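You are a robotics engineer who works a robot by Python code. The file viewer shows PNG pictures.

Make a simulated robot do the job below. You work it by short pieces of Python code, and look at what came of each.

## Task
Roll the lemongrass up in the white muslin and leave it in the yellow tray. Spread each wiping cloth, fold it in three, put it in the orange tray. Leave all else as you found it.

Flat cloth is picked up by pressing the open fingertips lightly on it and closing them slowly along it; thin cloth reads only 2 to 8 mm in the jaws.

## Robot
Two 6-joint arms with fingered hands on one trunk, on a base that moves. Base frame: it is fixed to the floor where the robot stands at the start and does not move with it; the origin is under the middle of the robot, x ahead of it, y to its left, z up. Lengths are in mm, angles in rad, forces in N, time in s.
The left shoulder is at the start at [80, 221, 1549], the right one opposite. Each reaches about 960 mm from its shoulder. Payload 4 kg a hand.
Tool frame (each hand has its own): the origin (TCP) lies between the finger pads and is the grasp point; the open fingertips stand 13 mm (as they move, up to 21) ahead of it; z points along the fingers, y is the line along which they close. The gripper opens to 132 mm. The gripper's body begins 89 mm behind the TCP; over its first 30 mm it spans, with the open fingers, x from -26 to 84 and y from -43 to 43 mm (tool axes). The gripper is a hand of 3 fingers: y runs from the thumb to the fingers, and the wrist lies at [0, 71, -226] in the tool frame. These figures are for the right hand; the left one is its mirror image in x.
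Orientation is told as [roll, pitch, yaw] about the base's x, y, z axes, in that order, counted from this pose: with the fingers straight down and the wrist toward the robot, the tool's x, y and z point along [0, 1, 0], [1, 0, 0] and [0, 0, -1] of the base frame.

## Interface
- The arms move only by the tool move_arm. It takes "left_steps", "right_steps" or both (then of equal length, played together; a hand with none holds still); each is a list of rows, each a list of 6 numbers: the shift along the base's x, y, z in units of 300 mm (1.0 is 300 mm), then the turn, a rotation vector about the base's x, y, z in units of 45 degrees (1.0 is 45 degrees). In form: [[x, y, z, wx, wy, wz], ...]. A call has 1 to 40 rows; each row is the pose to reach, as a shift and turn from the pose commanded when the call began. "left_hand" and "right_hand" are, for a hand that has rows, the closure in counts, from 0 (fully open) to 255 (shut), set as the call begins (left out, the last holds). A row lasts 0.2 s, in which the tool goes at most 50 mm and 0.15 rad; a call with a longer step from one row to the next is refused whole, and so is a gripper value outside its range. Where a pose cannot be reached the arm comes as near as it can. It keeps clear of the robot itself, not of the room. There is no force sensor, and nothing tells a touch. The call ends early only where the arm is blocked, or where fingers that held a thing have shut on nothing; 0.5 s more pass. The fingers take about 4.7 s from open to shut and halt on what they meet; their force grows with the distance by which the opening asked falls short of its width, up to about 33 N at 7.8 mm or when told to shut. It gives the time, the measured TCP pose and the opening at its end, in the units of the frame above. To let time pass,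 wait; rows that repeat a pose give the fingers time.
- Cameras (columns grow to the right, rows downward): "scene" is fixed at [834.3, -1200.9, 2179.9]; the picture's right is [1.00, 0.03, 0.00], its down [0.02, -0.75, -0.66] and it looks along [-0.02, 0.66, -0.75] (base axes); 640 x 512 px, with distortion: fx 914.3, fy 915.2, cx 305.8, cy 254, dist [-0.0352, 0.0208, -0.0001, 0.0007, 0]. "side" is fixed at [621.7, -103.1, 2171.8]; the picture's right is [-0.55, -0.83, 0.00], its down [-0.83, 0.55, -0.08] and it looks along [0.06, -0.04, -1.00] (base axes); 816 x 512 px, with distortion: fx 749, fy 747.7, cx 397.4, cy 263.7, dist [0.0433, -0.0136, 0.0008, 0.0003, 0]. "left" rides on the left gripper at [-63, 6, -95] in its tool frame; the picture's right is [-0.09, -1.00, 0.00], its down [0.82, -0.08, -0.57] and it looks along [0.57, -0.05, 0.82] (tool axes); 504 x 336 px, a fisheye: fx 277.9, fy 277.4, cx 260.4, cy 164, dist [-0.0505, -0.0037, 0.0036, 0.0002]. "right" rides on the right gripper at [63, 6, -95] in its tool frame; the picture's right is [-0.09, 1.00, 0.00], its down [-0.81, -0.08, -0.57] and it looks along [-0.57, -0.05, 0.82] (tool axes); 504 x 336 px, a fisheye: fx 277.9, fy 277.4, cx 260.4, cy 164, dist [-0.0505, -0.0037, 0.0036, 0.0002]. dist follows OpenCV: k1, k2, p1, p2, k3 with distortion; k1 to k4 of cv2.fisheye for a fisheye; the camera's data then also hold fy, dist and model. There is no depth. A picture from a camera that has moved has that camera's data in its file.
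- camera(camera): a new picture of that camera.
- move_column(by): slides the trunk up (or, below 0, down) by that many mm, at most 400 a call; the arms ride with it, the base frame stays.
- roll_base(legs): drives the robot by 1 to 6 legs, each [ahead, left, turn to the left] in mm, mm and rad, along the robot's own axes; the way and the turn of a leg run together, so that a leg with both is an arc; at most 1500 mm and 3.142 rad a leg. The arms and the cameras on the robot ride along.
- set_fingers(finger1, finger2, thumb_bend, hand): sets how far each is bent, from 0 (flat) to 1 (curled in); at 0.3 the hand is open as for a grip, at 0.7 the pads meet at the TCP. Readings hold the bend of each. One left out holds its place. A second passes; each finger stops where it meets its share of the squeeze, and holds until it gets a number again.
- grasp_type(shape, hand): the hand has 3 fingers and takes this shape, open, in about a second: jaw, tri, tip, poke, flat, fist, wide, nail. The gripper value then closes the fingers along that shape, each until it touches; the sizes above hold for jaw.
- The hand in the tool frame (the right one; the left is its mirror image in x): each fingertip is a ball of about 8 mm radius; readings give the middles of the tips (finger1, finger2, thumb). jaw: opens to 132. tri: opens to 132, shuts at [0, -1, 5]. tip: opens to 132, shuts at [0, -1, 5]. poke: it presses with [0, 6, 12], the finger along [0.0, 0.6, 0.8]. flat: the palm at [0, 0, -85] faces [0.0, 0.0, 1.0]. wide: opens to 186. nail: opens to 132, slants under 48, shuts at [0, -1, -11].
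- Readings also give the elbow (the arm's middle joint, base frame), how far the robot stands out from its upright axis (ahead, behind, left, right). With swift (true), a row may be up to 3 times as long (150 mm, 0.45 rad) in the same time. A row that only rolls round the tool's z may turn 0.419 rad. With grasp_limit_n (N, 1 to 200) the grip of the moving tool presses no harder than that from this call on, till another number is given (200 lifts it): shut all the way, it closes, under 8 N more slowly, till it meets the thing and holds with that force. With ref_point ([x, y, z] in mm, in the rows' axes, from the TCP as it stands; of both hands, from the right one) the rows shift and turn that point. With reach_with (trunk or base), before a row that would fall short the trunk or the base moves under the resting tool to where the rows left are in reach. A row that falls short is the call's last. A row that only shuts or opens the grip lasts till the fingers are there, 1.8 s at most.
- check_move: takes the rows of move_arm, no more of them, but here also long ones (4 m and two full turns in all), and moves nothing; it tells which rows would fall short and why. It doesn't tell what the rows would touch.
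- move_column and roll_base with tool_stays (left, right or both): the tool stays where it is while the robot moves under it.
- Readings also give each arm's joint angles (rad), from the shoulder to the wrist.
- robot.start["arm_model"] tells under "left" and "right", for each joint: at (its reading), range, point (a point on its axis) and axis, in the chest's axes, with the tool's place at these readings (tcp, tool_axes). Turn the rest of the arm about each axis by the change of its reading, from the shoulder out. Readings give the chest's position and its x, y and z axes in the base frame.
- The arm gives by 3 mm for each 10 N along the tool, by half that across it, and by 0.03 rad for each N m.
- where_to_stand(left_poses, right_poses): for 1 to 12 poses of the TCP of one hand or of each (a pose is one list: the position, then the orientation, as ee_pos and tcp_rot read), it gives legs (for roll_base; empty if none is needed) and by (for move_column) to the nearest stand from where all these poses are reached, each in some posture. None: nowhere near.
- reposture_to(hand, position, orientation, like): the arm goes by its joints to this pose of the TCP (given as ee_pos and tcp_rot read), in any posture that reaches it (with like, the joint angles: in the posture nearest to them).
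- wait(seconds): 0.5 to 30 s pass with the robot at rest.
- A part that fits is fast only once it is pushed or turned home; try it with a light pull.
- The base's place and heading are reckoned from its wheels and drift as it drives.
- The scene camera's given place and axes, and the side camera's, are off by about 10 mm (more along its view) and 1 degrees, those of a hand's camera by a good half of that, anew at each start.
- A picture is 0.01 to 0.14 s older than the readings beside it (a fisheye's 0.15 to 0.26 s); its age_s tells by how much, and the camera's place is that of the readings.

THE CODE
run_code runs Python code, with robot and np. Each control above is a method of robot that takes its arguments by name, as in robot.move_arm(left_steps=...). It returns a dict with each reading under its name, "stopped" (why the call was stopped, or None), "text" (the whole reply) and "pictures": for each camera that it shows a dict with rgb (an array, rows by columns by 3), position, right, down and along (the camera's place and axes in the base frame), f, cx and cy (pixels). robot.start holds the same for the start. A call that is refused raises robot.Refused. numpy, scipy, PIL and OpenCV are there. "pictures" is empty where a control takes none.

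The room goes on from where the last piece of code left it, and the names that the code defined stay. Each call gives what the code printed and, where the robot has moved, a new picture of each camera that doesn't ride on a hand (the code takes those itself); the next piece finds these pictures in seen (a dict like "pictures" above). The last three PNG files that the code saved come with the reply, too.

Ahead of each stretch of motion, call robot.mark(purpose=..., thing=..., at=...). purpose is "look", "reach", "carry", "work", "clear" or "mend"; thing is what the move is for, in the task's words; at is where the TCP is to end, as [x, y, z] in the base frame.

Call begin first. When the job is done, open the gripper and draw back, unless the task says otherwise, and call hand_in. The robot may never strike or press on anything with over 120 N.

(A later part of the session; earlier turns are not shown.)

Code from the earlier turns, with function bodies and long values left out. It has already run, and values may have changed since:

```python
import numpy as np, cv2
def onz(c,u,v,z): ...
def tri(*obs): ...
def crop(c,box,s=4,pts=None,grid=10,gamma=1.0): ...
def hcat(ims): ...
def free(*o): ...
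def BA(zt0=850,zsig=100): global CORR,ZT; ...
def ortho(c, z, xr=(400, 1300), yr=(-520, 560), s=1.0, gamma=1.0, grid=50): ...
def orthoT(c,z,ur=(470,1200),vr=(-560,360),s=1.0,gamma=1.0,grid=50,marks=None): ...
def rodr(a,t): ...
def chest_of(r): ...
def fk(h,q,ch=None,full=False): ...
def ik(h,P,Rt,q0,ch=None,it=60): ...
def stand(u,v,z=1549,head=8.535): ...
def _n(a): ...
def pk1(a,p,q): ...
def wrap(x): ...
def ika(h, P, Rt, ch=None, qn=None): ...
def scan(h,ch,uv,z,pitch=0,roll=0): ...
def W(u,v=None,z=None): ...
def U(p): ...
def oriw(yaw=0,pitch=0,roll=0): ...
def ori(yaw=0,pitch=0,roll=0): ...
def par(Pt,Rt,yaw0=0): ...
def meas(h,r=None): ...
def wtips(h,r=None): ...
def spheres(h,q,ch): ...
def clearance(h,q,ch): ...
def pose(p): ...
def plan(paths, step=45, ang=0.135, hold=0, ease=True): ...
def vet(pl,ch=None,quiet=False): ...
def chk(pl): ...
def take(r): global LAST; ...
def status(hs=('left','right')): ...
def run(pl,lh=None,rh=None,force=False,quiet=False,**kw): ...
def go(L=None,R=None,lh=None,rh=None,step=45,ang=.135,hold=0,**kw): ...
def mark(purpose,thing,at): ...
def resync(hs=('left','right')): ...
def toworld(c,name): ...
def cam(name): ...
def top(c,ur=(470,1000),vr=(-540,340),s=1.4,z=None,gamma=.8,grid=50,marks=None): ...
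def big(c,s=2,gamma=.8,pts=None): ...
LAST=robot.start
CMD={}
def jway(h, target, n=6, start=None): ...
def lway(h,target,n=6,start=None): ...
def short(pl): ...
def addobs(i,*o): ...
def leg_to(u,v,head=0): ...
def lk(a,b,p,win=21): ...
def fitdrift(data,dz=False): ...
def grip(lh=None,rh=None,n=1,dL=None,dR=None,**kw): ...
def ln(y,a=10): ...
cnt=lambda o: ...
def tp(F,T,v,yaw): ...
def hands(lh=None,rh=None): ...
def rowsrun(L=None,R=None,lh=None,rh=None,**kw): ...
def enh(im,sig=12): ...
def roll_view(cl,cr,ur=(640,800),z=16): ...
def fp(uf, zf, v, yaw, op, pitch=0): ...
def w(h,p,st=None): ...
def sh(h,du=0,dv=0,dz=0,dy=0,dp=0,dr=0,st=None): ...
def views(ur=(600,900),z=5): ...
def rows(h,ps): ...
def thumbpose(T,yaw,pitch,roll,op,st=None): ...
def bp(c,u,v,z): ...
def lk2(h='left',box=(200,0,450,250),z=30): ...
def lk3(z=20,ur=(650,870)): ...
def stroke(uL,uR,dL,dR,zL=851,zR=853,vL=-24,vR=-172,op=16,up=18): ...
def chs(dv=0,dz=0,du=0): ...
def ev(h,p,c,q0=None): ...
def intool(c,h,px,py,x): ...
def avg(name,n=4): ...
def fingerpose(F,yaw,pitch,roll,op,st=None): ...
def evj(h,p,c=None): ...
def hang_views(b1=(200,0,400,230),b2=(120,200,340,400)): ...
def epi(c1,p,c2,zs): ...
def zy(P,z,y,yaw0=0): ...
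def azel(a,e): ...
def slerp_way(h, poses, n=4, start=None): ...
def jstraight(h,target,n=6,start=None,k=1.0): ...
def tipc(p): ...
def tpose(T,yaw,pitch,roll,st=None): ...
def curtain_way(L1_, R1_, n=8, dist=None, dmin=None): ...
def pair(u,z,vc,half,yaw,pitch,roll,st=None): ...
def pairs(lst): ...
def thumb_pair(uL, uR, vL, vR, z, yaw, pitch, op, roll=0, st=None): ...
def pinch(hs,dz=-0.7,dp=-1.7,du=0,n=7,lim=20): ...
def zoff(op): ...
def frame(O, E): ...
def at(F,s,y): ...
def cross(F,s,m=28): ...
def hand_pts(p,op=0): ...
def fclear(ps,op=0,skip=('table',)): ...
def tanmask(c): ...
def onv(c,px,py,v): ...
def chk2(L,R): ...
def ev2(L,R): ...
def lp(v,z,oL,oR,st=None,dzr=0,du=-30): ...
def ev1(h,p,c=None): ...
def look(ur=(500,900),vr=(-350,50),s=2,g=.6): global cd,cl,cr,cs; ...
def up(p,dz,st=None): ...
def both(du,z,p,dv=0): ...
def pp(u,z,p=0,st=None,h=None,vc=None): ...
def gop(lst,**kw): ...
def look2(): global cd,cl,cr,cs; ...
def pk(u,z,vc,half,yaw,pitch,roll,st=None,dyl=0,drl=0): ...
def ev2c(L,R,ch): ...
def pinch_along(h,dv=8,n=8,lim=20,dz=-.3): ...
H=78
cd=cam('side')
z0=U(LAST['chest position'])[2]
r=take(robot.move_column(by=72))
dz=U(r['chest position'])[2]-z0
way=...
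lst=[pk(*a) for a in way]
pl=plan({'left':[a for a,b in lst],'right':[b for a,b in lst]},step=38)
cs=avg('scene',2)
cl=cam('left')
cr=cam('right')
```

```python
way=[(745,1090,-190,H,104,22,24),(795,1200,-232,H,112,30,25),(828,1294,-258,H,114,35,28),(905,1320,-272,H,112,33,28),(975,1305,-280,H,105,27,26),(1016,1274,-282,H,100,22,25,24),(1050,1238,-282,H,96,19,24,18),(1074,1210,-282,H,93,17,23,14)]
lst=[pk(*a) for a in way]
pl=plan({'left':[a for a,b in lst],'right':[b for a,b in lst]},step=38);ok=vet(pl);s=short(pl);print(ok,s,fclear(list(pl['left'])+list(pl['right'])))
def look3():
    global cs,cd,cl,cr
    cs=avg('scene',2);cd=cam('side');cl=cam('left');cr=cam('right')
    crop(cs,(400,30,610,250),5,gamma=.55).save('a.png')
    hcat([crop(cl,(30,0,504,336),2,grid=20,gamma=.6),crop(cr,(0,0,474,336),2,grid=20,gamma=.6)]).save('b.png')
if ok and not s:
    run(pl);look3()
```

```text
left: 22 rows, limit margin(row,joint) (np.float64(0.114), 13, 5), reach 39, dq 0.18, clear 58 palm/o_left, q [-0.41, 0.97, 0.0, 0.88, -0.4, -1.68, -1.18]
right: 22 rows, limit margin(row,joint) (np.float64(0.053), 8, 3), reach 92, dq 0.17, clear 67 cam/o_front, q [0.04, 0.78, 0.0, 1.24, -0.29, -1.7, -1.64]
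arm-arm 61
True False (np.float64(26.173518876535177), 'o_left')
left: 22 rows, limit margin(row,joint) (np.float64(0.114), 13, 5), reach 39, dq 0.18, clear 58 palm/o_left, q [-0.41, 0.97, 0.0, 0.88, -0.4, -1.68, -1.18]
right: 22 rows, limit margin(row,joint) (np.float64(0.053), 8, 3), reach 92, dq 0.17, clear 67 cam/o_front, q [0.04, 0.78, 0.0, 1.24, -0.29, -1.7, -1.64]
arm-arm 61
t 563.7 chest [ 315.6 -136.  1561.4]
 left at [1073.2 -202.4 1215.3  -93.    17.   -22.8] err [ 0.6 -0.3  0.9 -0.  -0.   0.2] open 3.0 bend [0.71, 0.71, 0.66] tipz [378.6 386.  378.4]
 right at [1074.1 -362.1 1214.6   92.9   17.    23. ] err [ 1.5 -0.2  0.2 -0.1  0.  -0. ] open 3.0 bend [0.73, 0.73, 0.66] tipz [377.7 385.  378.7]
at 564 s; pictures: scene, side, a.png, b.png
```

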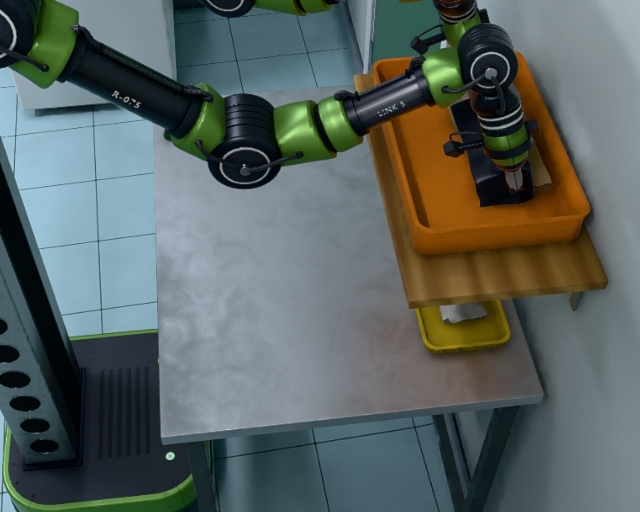

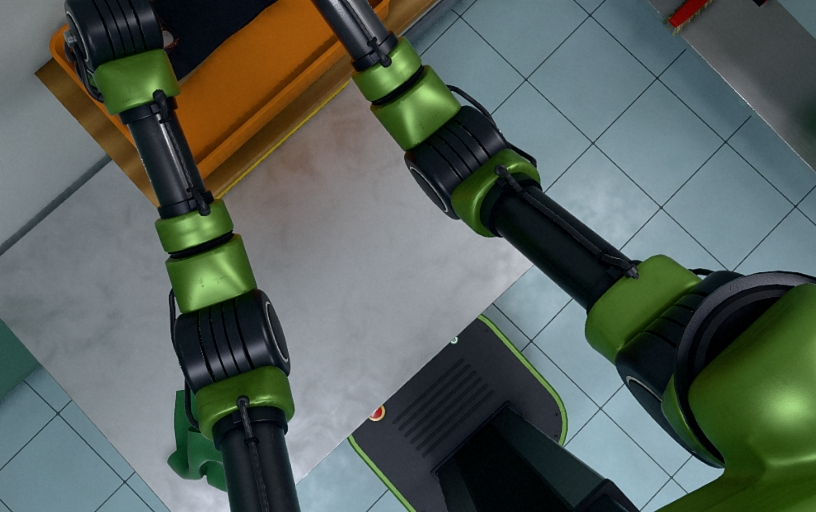

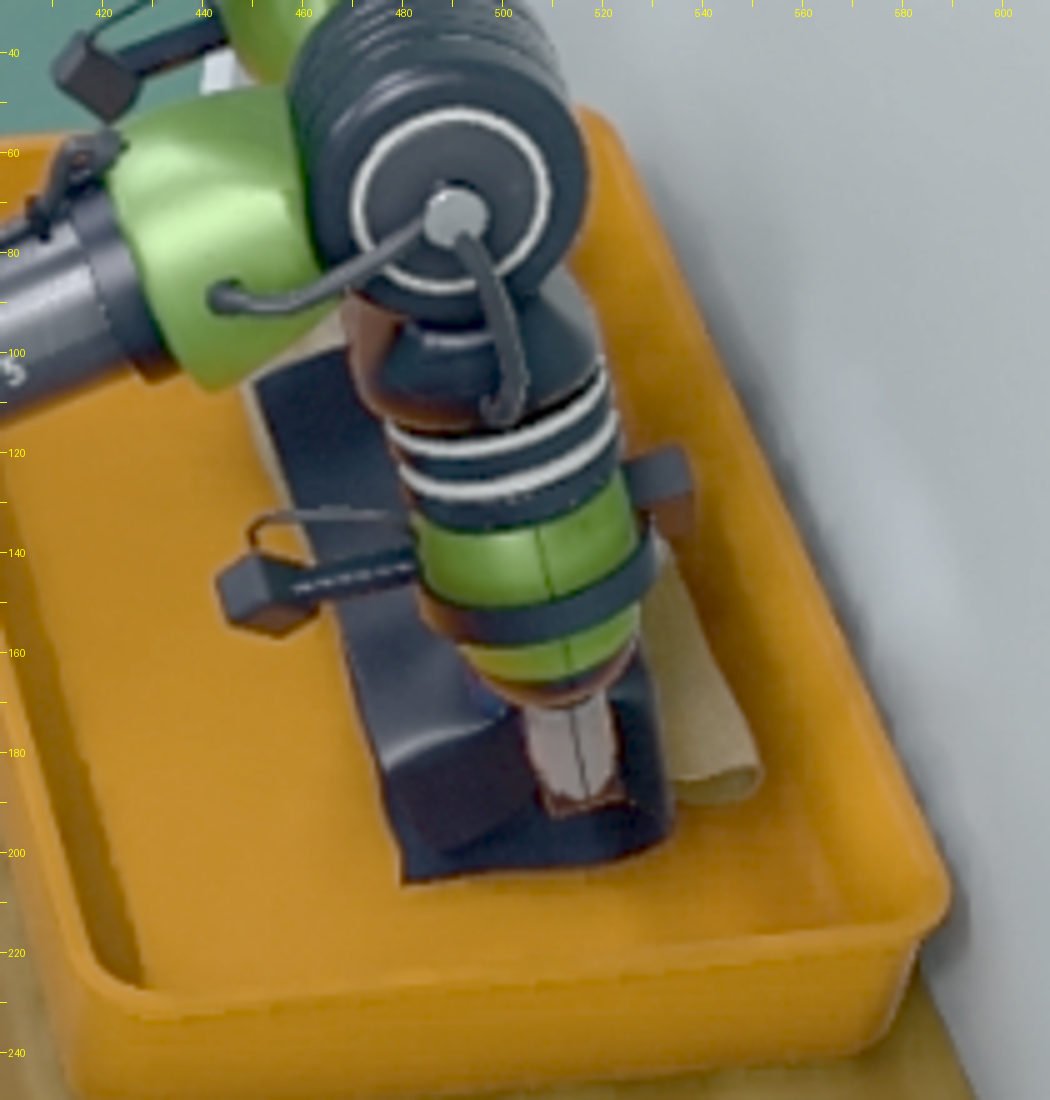

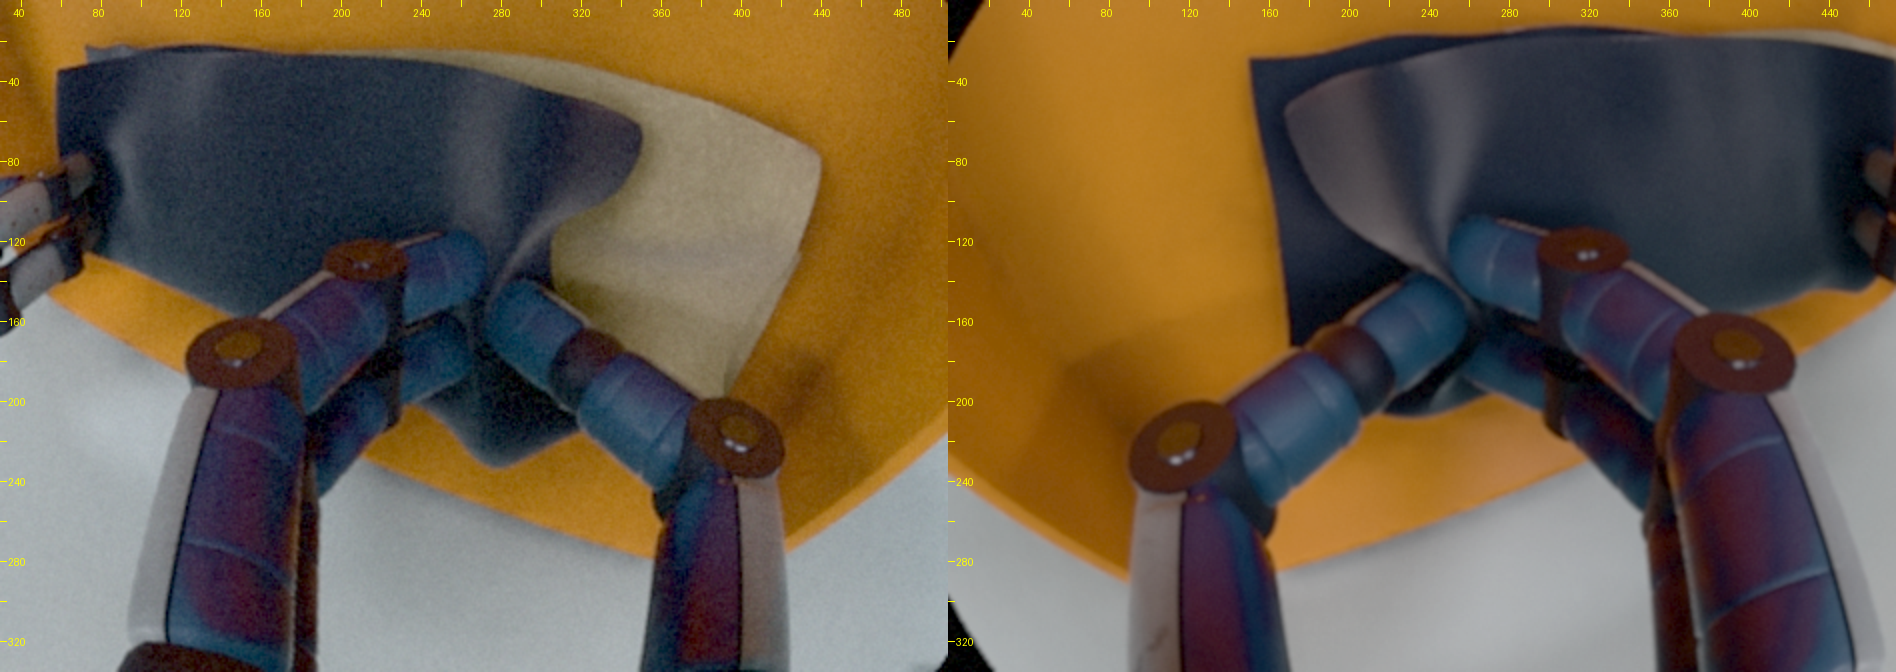

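```python
print(np.round(onz(cs,480,206,1168)),np.round(onz(cs,533,197,1175)))
Ld=tpose((1083,-282+75,1186),-92,15,-20);Rd=tpose((1083,-282-75,1186),92,15,21)
Lo=thumbpose((1083,-282+75+8+24,1183),-92,15,-16,36);Ro=thumbpose((1083,-282-75-8-24,1182),92,15,18,36)
ch=chest_of(LAST)
print(ev2c(Ld,Rd,ch),fclear([Ld]),fclear([Rd]));print(ev2c(Lo,Ro,ch),fclear([Lo],36),fclear([Ro],36));print(np.round(Lo),np.round(Ro))
```

```text
[1028. -399. 1168.] [1110. -397. 1175.]
L 0.39/5 r17  R 0.34/5 r75 gap 37 clr 46 palm/o_left (np.float64(13.03864762738931), 'shelf') (np.float64(12.89315809973732), 'shelf')
L 0.37/5 r15  R 0.33/5 r78 gap 21 clr 52 palm/o_left (np.float64(9.584677988430602), 'o_left') (np.float64(11.467127927922547), 'shelf')
[1080. -200. 1194.  -92.   15.  -16.] [1080. -365. 1194.   92.   15.   18.]
at 564 s; pictures: none, as the robot has not moved
```

```python
pl=plan({'left':[Ld],'right':[Rd]},step=9);assert not short(pl);run(pl);look3()
```

```text
left: 3 rows, limit margin(row,joint) (np.float64(0.332), 0, 5), reach 17, dq 0.10, clear 46 palm/o_left, q [-0.42, 1.05, 0.0, 0.65, -0.43, -1.61, -1.13]
right: 3 rows, limit margin(row,joint) (np.float64(0.313), 0, 5), reach 75, dq 0.04, clear 55 palm/o_right, q [0.02, 0.81, 0.0, 1.13, -0.33, -1.66, -1.61]
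arm-arm 37
t 564.9 chest [ 315.2 -136.1 1561.4]
 left at [1083.  -205.6 1191.7  -91.9   15.   -19.5] err [ 1.3 -0.3  1.2  0.1 -0.   0.5] open 3.0 bend [0.71, 0.71, 0.66] tipz [355.1 361.6 355.6]
 right at [1083.  -359.2 1190.6   92.2   14.9   21.4] err [ 1.3 -0.4  0.1  0.2 -0.1  0.4] open 3.0 bend [0.73, 0.73, 0.66] tipz [354.1 360.5 354.9]
at 565 s; pictures: scene, side, a.png, b.png
```

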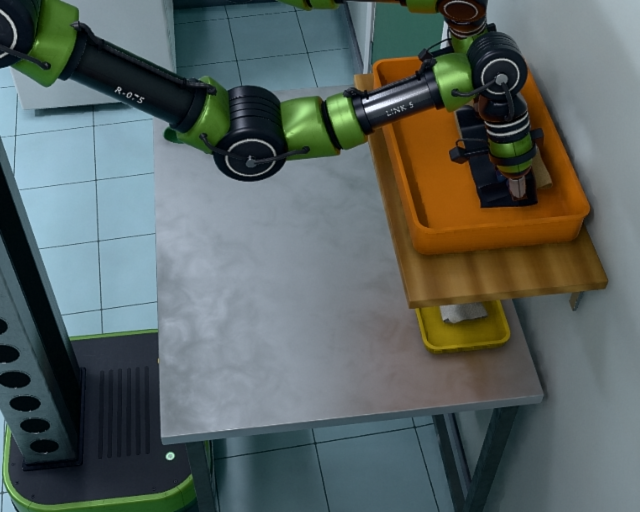

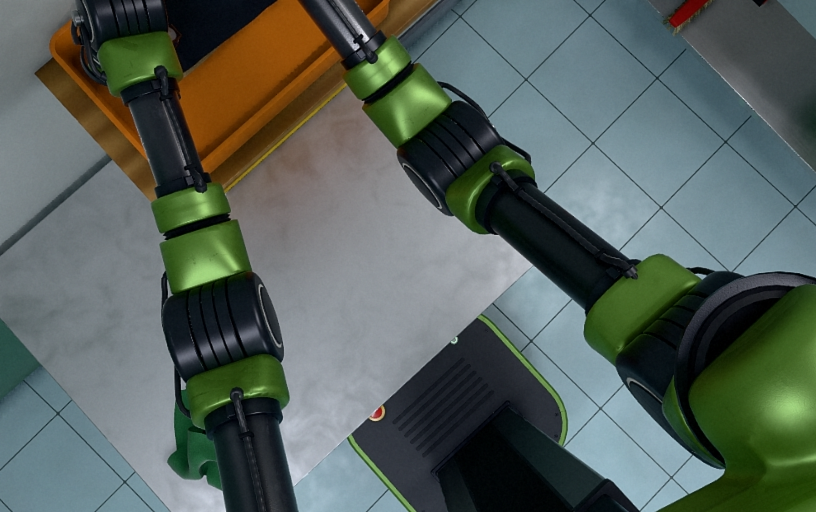

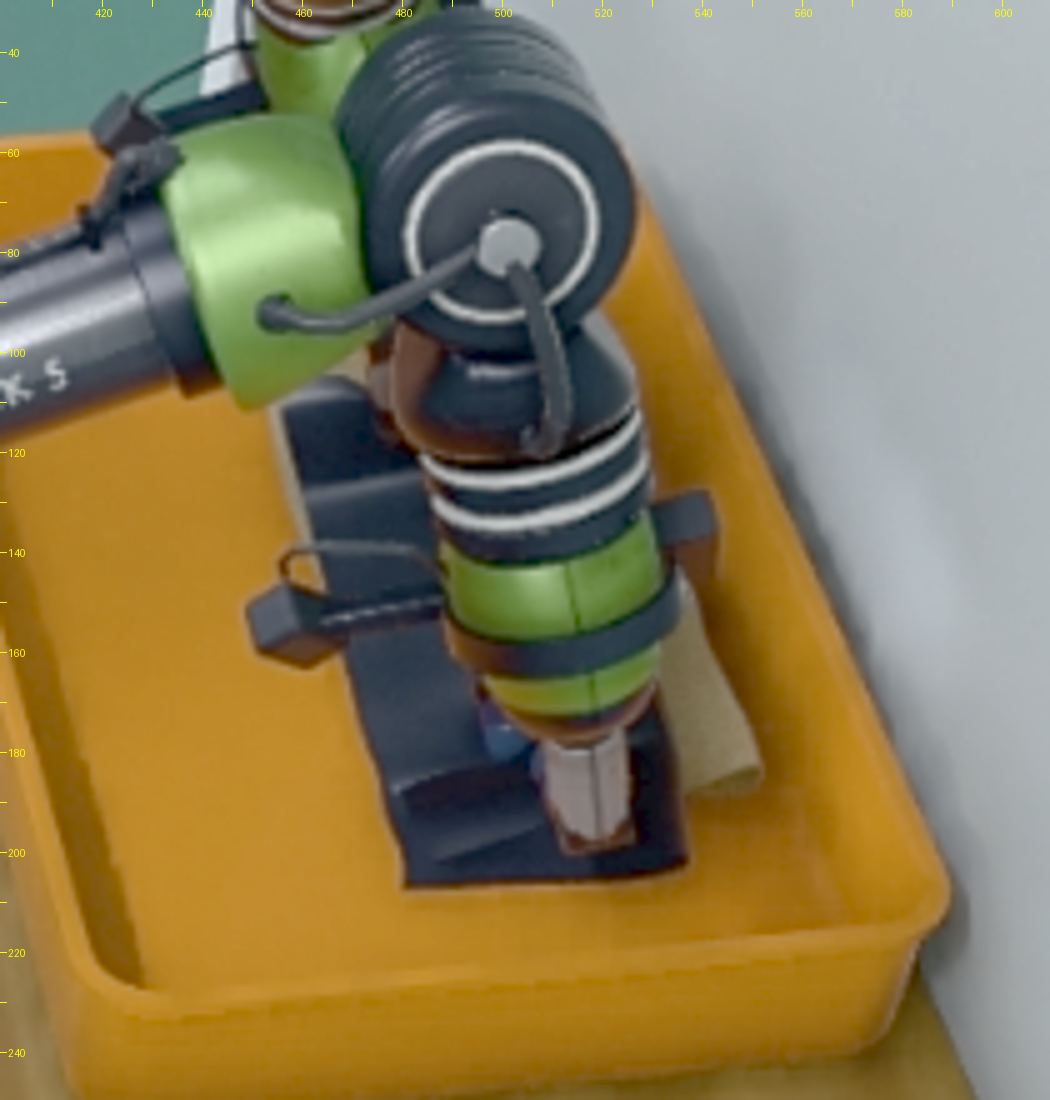

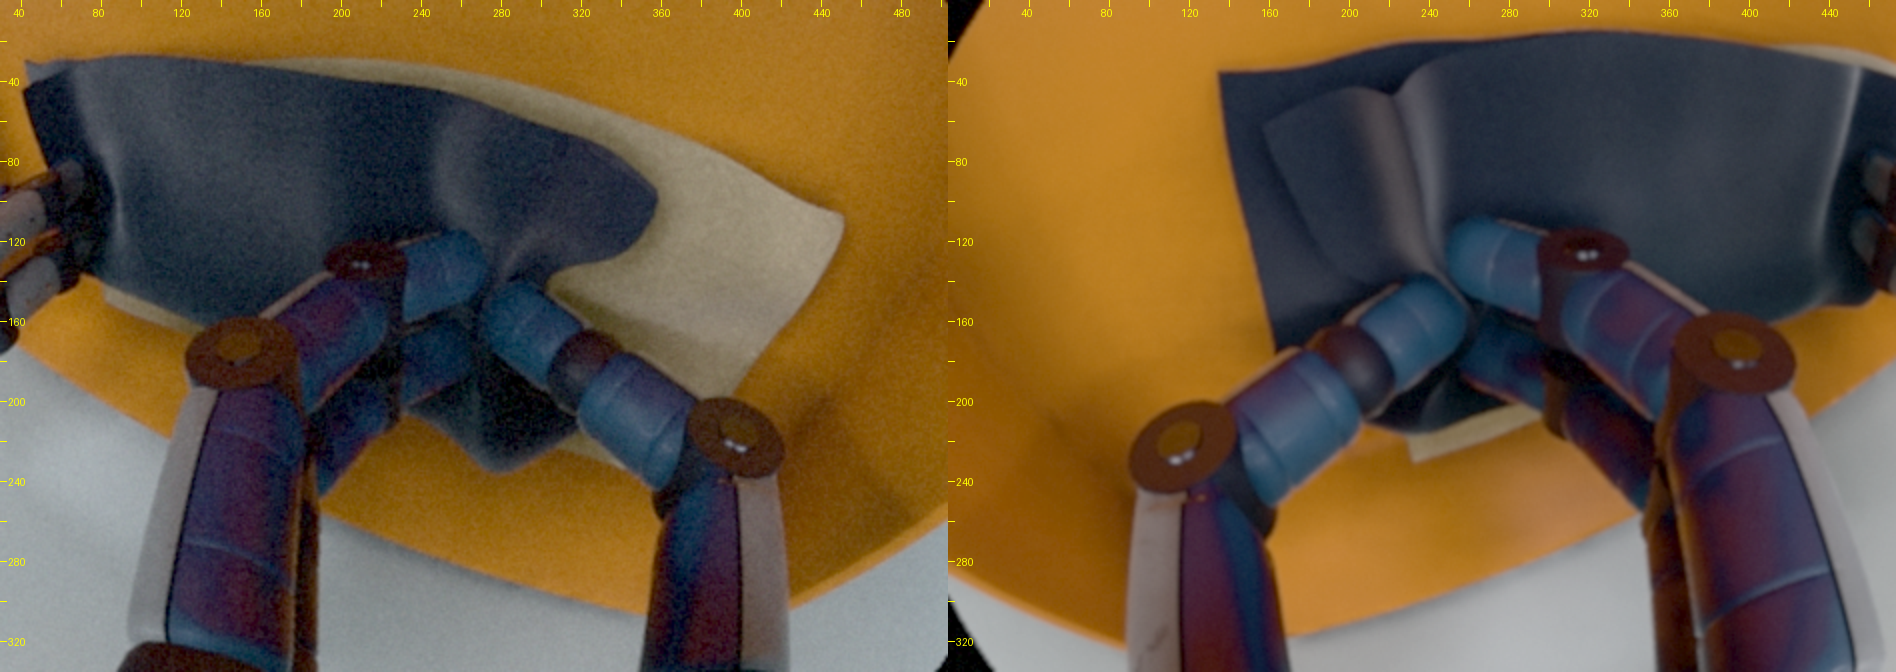

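```python
Lo=thumbpose((1082,-282+75+8+25,1181.5),-92,15,-16,36);Ro=thumbpose((1082,-282-75-8-25,1180.5),92,15,18,36)
# the fingers open linearly in about 1.2 s; keep the thumbs level meanwhile
def sweep(h,T0,T1,o0,o1,n=7,op=36):
    out=[]
    for i in range(n):
        a=(i+1)/n;b=min(1,(i+1)/(n-1))
        out.append(thumbpose(np.array(T0)+(np.array(T1)-T0)*b,*(np.array(o0)+(np.array(o1)-o0)*b),3+(op-3)*b))
    return np.array(out)
TL=wtips('left')[2];TR=wtips('right')[2];print(TL,TR)
pl={'left':sweep('left',(1082,TL[1],1181.5),(1082,TL[1]+25,1181),(-92,15,-20),(-92,15,-16)),'right':sweep('right',(1082,TR[1],1181),(1082,TR[1]-25,1180),(92,15,21),(92,15,18))}
print(np.round(pl['left'],1),np.round(pl['right'],1),fclear(pl['left'][-1:],36,skip=('table','shelf')),fclear(pl['right'][-1:],36,skip=('table','shelf')),short(pl))
```

```text
[1084.4 -194.7 1185.5] [1084.8 -369.5 1184.7]
[[1079.9 -201.3 1189.6  -92.    15.   -19.3]
 [1079.7 -199.9 1190.3  -92.    15.   -18.7]
 [1079.5 -198.4 1190.9  -92.    15.   -18. ]
 [1079.3 -197.  1191.4  -92.    15.   -17.3]
 [1079.1 -195.6 1191.8  -92.    15.   -16.7]
 [1079.  -194.2 1192.2  -92.    15.   -16. ]
 [1079.  -194.2 1192.2  -92.    15.   -16. ]] [[1079.8 -363.  1189.3   92.    15.    20.5]
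 [1079.6 -364.5 1189.9   92.    15.    20. ]
 [1079.4 -366.  1190.5   92.    15.    19.5]
 [1079.2 -367.5 1191.1   92.    15.    19. ]
 [1079.  -368.9 1191.6   92.    15.    18.5]
 [1078.9 -370.4 1192.1   92.    15.    18. ]
 [1078.9 -370.4 1192.1   92.    15.    18. ]] (np.float64(3.973092812314608), 'o_left') (np.float64(18.981464222887773), 'o_right') False
at 565 s; pictures: scene, side
```

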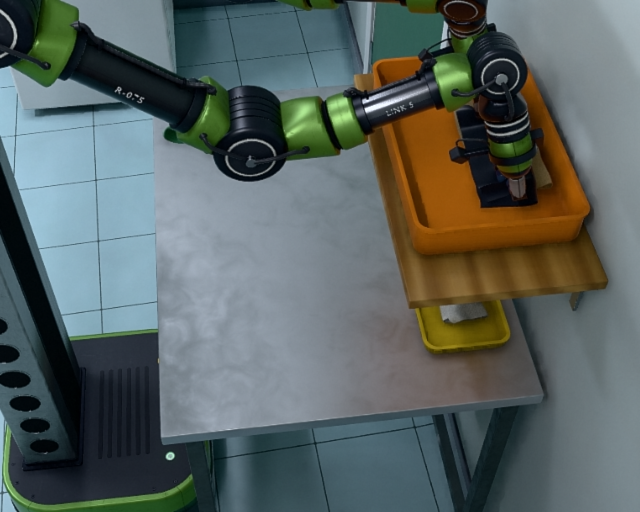

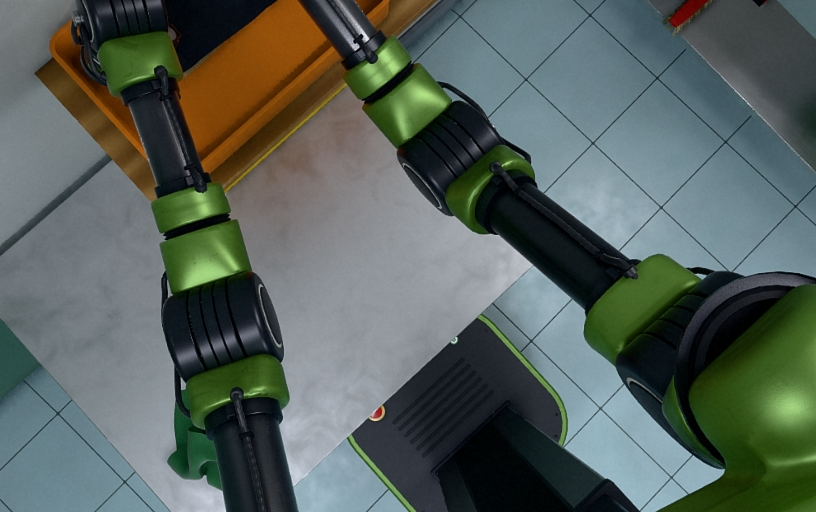

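```python
pl={'left':sweep('left',(1083,TL[1],1182),(1083,TL[1]+22,1181),(-92,15,-20),(-92,15,-13)),'right':sweep('right',(1083,TR[1],1181),(1083,TR[1]-25,1180),(92,15,21),(92,15,20))}
print(fclear(pl['left'][-1:],36,skip=('table','shelf')),fclear(pl['right'][-1:],36,skip=('table','shelf')));assert not short(pl)
mark('clear','folded navy cloth',pl['right'][-1]);run(pl,lh=cnt(36),rh=cnt(36));look3()
```

```text
(np.float64(9.787031150439205), 'o_left') (np.float64(17.504190539552155), 'o_right')
left: 7 rows, limit margin(row,joint) (np.float64(0.383), 3, 5), reach 9, dq 0.03, clear 45 palm/o_left, q [-0.45, 1.11, 0.0, 0.54, -0.54, -1.62, -1.1]
right: 7 rows, limit margin(row,joint) (np.float64(0.341), 5, 5), reach 75, dq 0.00, clear 51 palm/o_right, q [0.04, 0.81, 0.0, 1.14, -0.34, -1.67, -1.63]
arm-arm 26
t 568.0 chest [ 315.7 -136.1 1561.4]
 left at [1080.8 -197.7 1192.2  -91.7   15.1  -12.9] err [0.6 0.1 1.3 0.3 0.1 0.1] open 37.3 bend [0.59, 0.59, 0.59] tipz [360.4 366.2 353. ]
 right at [1081.3 -371.  1192.6   91.8   14.8   20.3] err [ 1.6 -0.1 -0.3 -0.2 -0.2  0.3] open 36.1 bend [0.59, 0.59, 0.59] tipz [364.3 370.2 349.7]
at 568 s; pictures: scene, side, a.png, b.png
```

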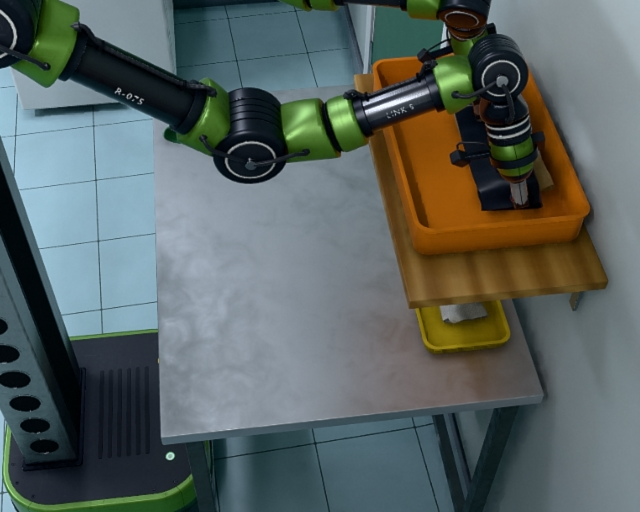

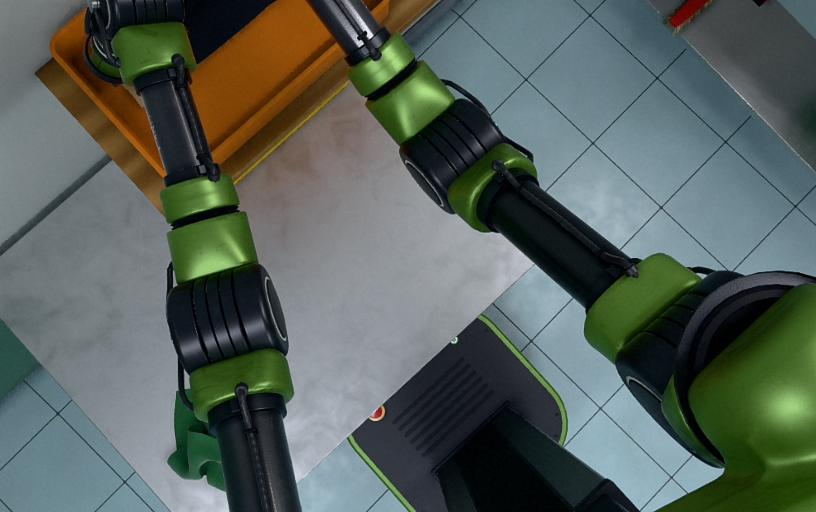

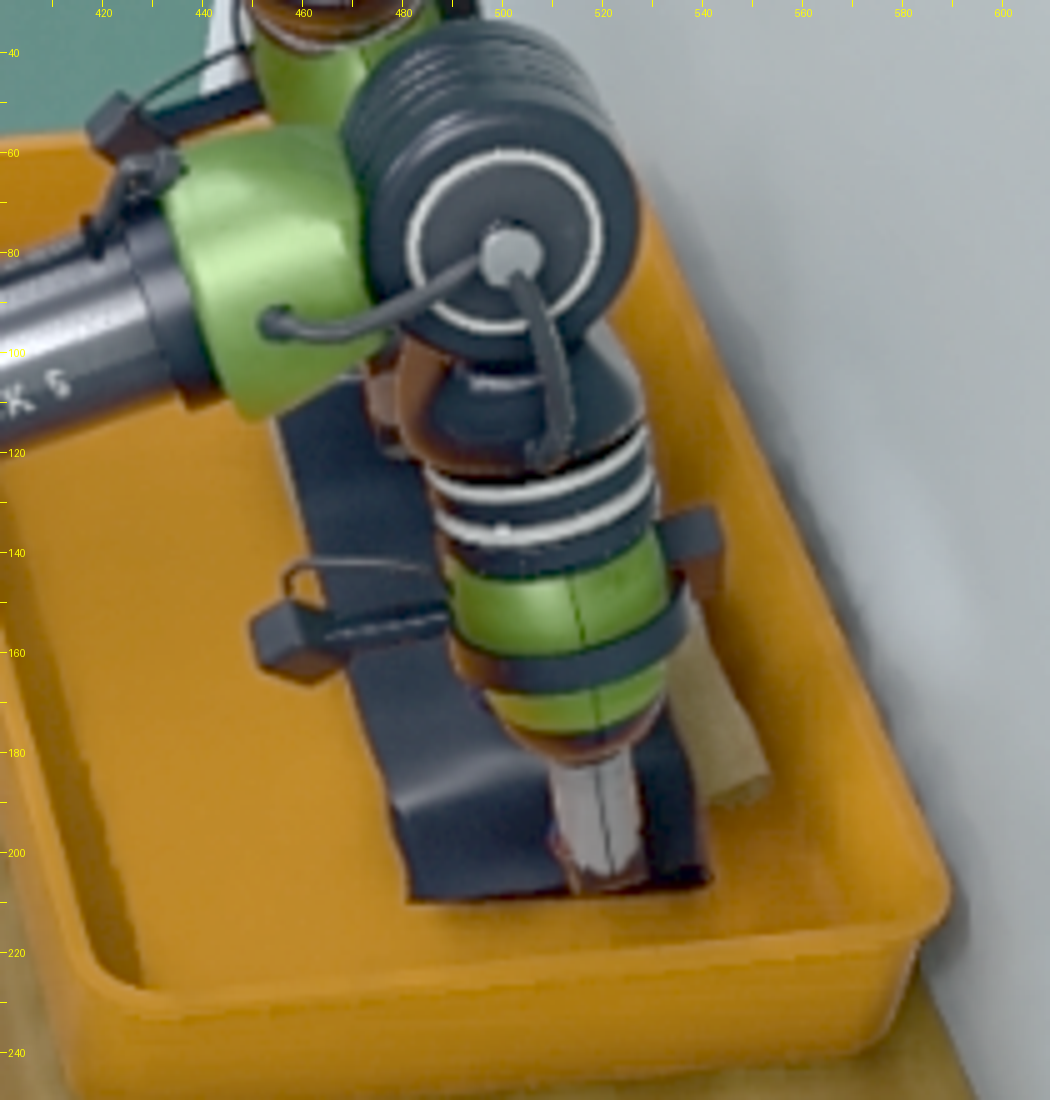

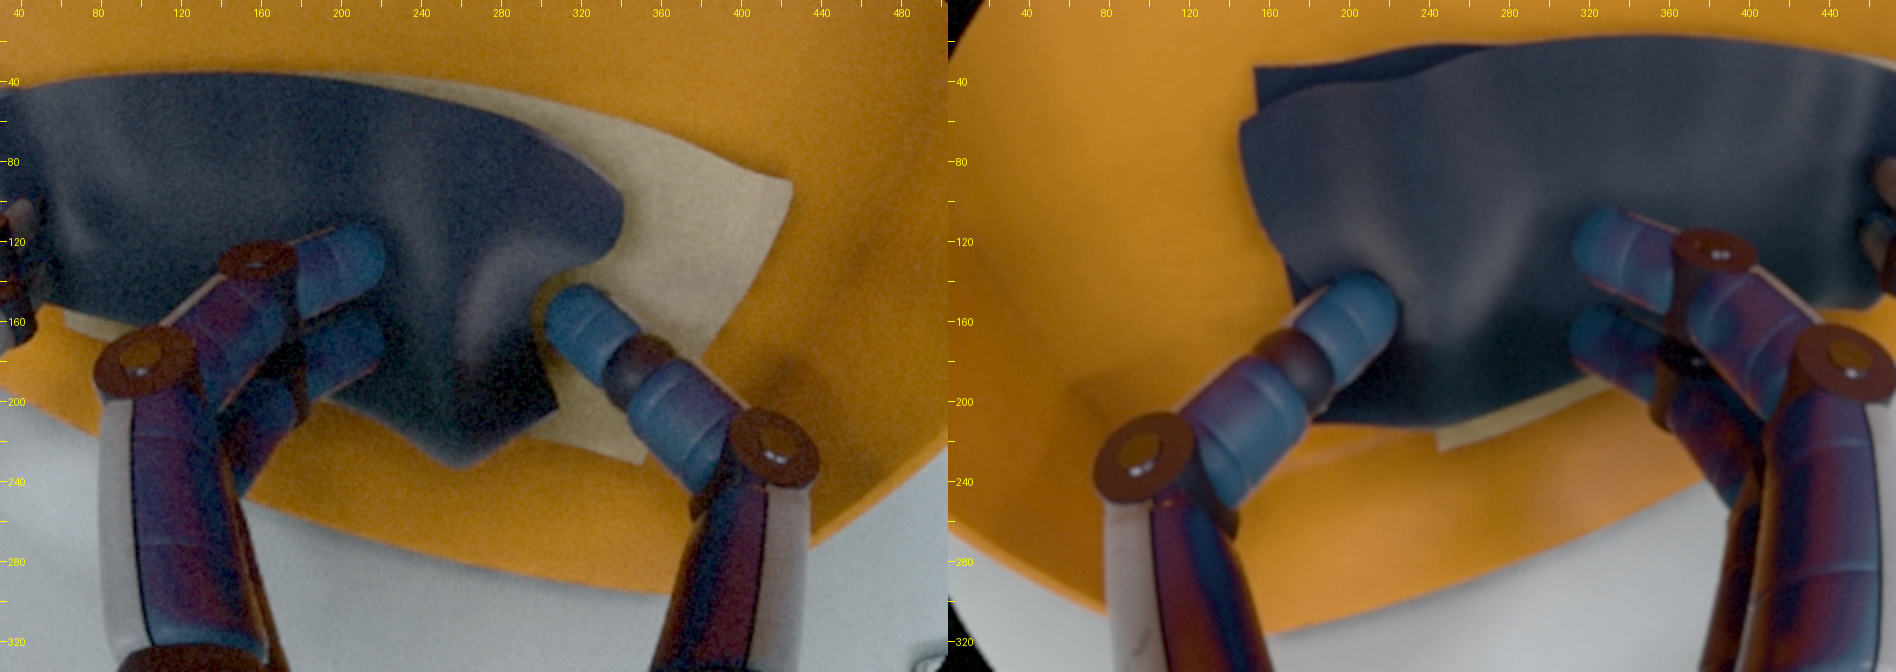

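```python
cl=avg('left',4);cr=avg('right',3)
crop(cl,(150,30,450,260),5,gamma=.55).save('a.png');crop(cr,(380,0,504,200),5,gamma=.55).save('b.png')
top(cl,(1010,1160),(-300,-100),5,z=1178,gamma=.55,grid=20).save('c.png')
```

```text
at 568 s; pictures: a.png, b.png, c.png
```

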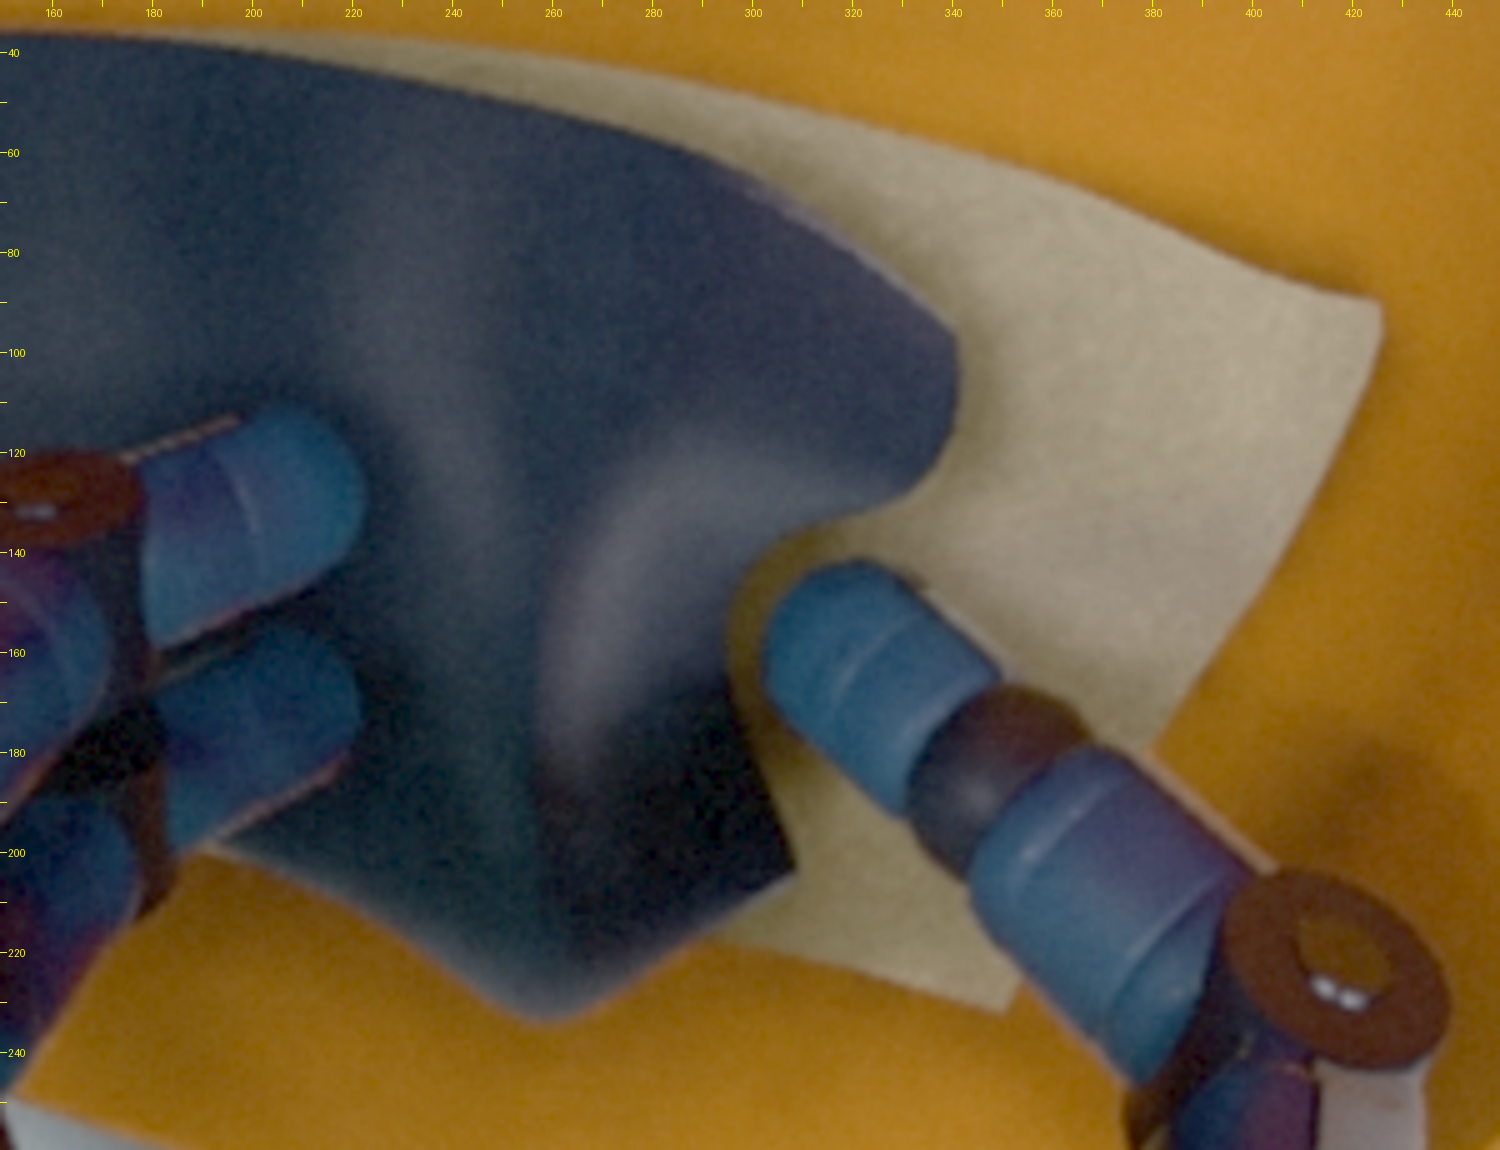

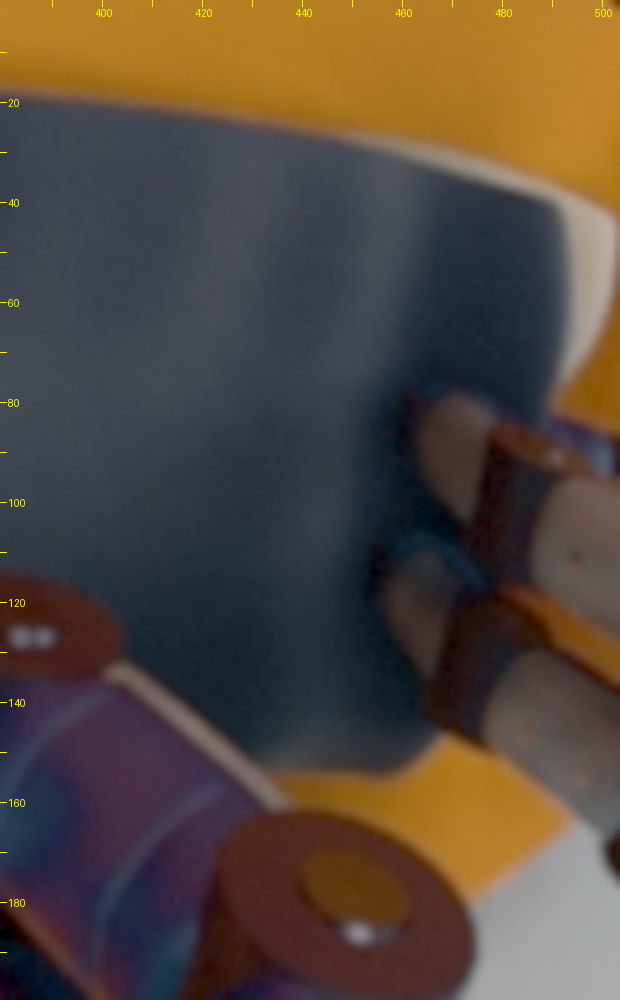

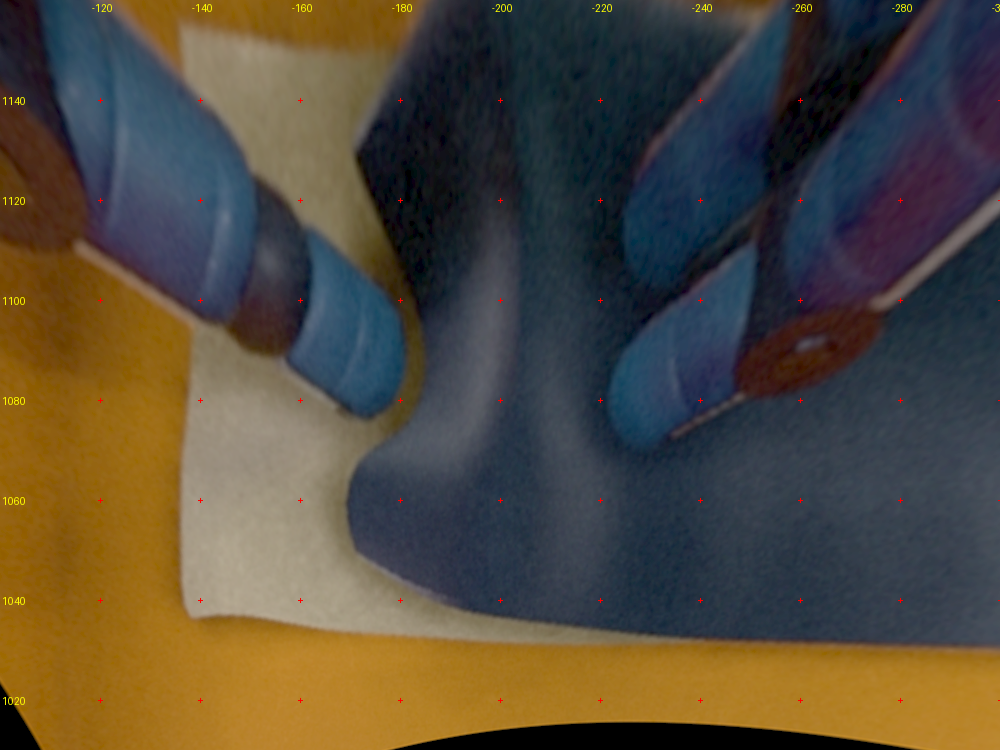

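```python
tp=lambda u,v,z,r,st,p=17:thumbpose((u,v,z),-92,p,r,36,st)
wl=[tp(1080,-178,1196,-16,10),tp(1078,-197,1205,-21,12),tp(1078,-200,1196,-21,6),tp(1079,-192,1183,-19,6),tp(1080,-180,1181,-15,6,16),tp(1081,-168,1181,-11,6,16)]
wr=[sh('right',-3,-3,22,0,2,3),sh('right',-14,-8,55,3,6,6),sh('right',-25,-10,70,5,8,6),sh('right',-40,-10,82,7,10,6),sh('right',-55,-10,90,8,11,6),sh('right',-70,-10,96,10,12,6)]
pl=plan({'left':wl,'right':wr});print(vet(pl),short(pl),fclear(pl['left'],36,skip=('table','shelf')),fclear(pl['right'],36,skip=('table','shelf')))
```

```text
left: 18 rows, limit margin(row,joint) (np.float64(0.313), 3, 5), reach 13, dq 0.07, clear 52 palm/o_left, q [-0.45, 1.08, 0.0, 0.59, -0.58, -1.65, -1.1]
right: 18 rows, limit margin(row,joint) (np.float64(0.226), 17, 5), reach 83, dq 0.06, clear 55 palm/o_right, q [0.11, 0.59, 0.0, 1.79, -0.2, -1.78, -1.8]
arm-arm 35
True False (np.float64(7.33017460893225), 'o_left') (np.float64(16.27291325859782), 'o_right')
at 568 s; pictures: scene, side
```

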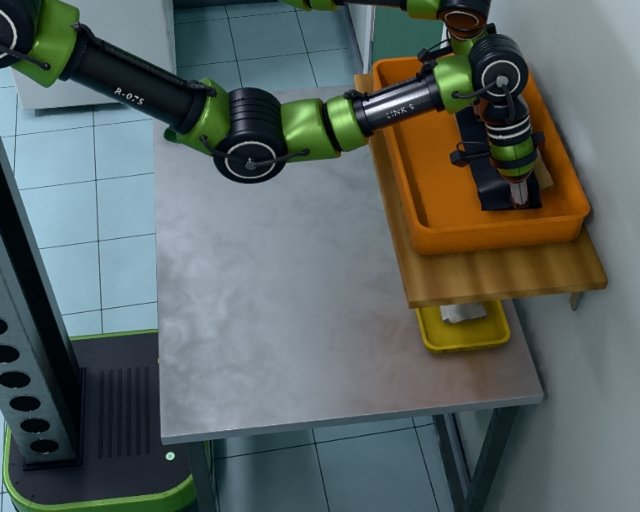

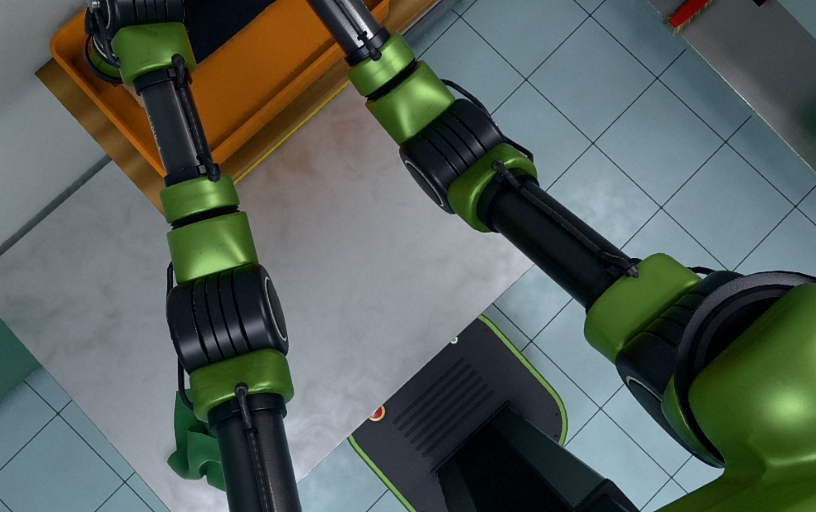

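```python
wl=[tp(1080,-178,1196,-16,10),tp(1078,-197,1205,-21,12),tp(1078,-201,1195,-21,7),tp(1079,-194,1180.5,-19,7),tp(1080,-182,1178,-15,7,16),tp(1081,-170,1178,-10,7,16)]
pl=plan({'left':wl,'right':wr});print(fclear(pl['left'],36,skip=('table','shelf')));assert not short(pl)
mark('work','folded navy cloth (smooth its end)',wl[-1]);run(pl);look3()
top(cl,(1010,1160),(-300,-100),5,z=1176,gamma=.55,grid=20).save('c.png')
```

```text
(np.float64(9.403339162694326), 'o_left')
left: 16 rows, limit margin(row,joint) (np.float64(0.313), 3, 5), reach 9, dq 0.07, clear 52 palm/o_left, q [-0.46, 1.11, 0.0, 0.53, -0.59, -1.63, -1.08]
right: 16 rows, limit margin(row,joint) (np.float64(0.226), 14, 5), reach 83, dq 0.06, clear 55 palm/o_right, q [0.11, 0.59, 0.0, 1.79, -0.2, -1.78, -1.8]
arm-arm 35
t 571.9 chest [ 315.4 -136.4 1561.4]
 left at [1078.7 -195.4 1187.9  -92.2   15.9   -9.9] err [ 0.5  0.2  1.3 -0.2 -0.1  0.1] open 38.2 bend [0.59, 0.59, 0.58] tipz [354.5 360.6 350.2]
 right at [1011.7 -381.6 1288.3  102.    26.6   26. ] err [ 2.  -0.8 -0.6 -0.  -0.4  0. ] open 36.1 bend [0.59, 0.59, 0.59] tipz [457.2 469.1 445.9]
at 572 s; pictures: scene, side, a.png, b.png, c.png
```

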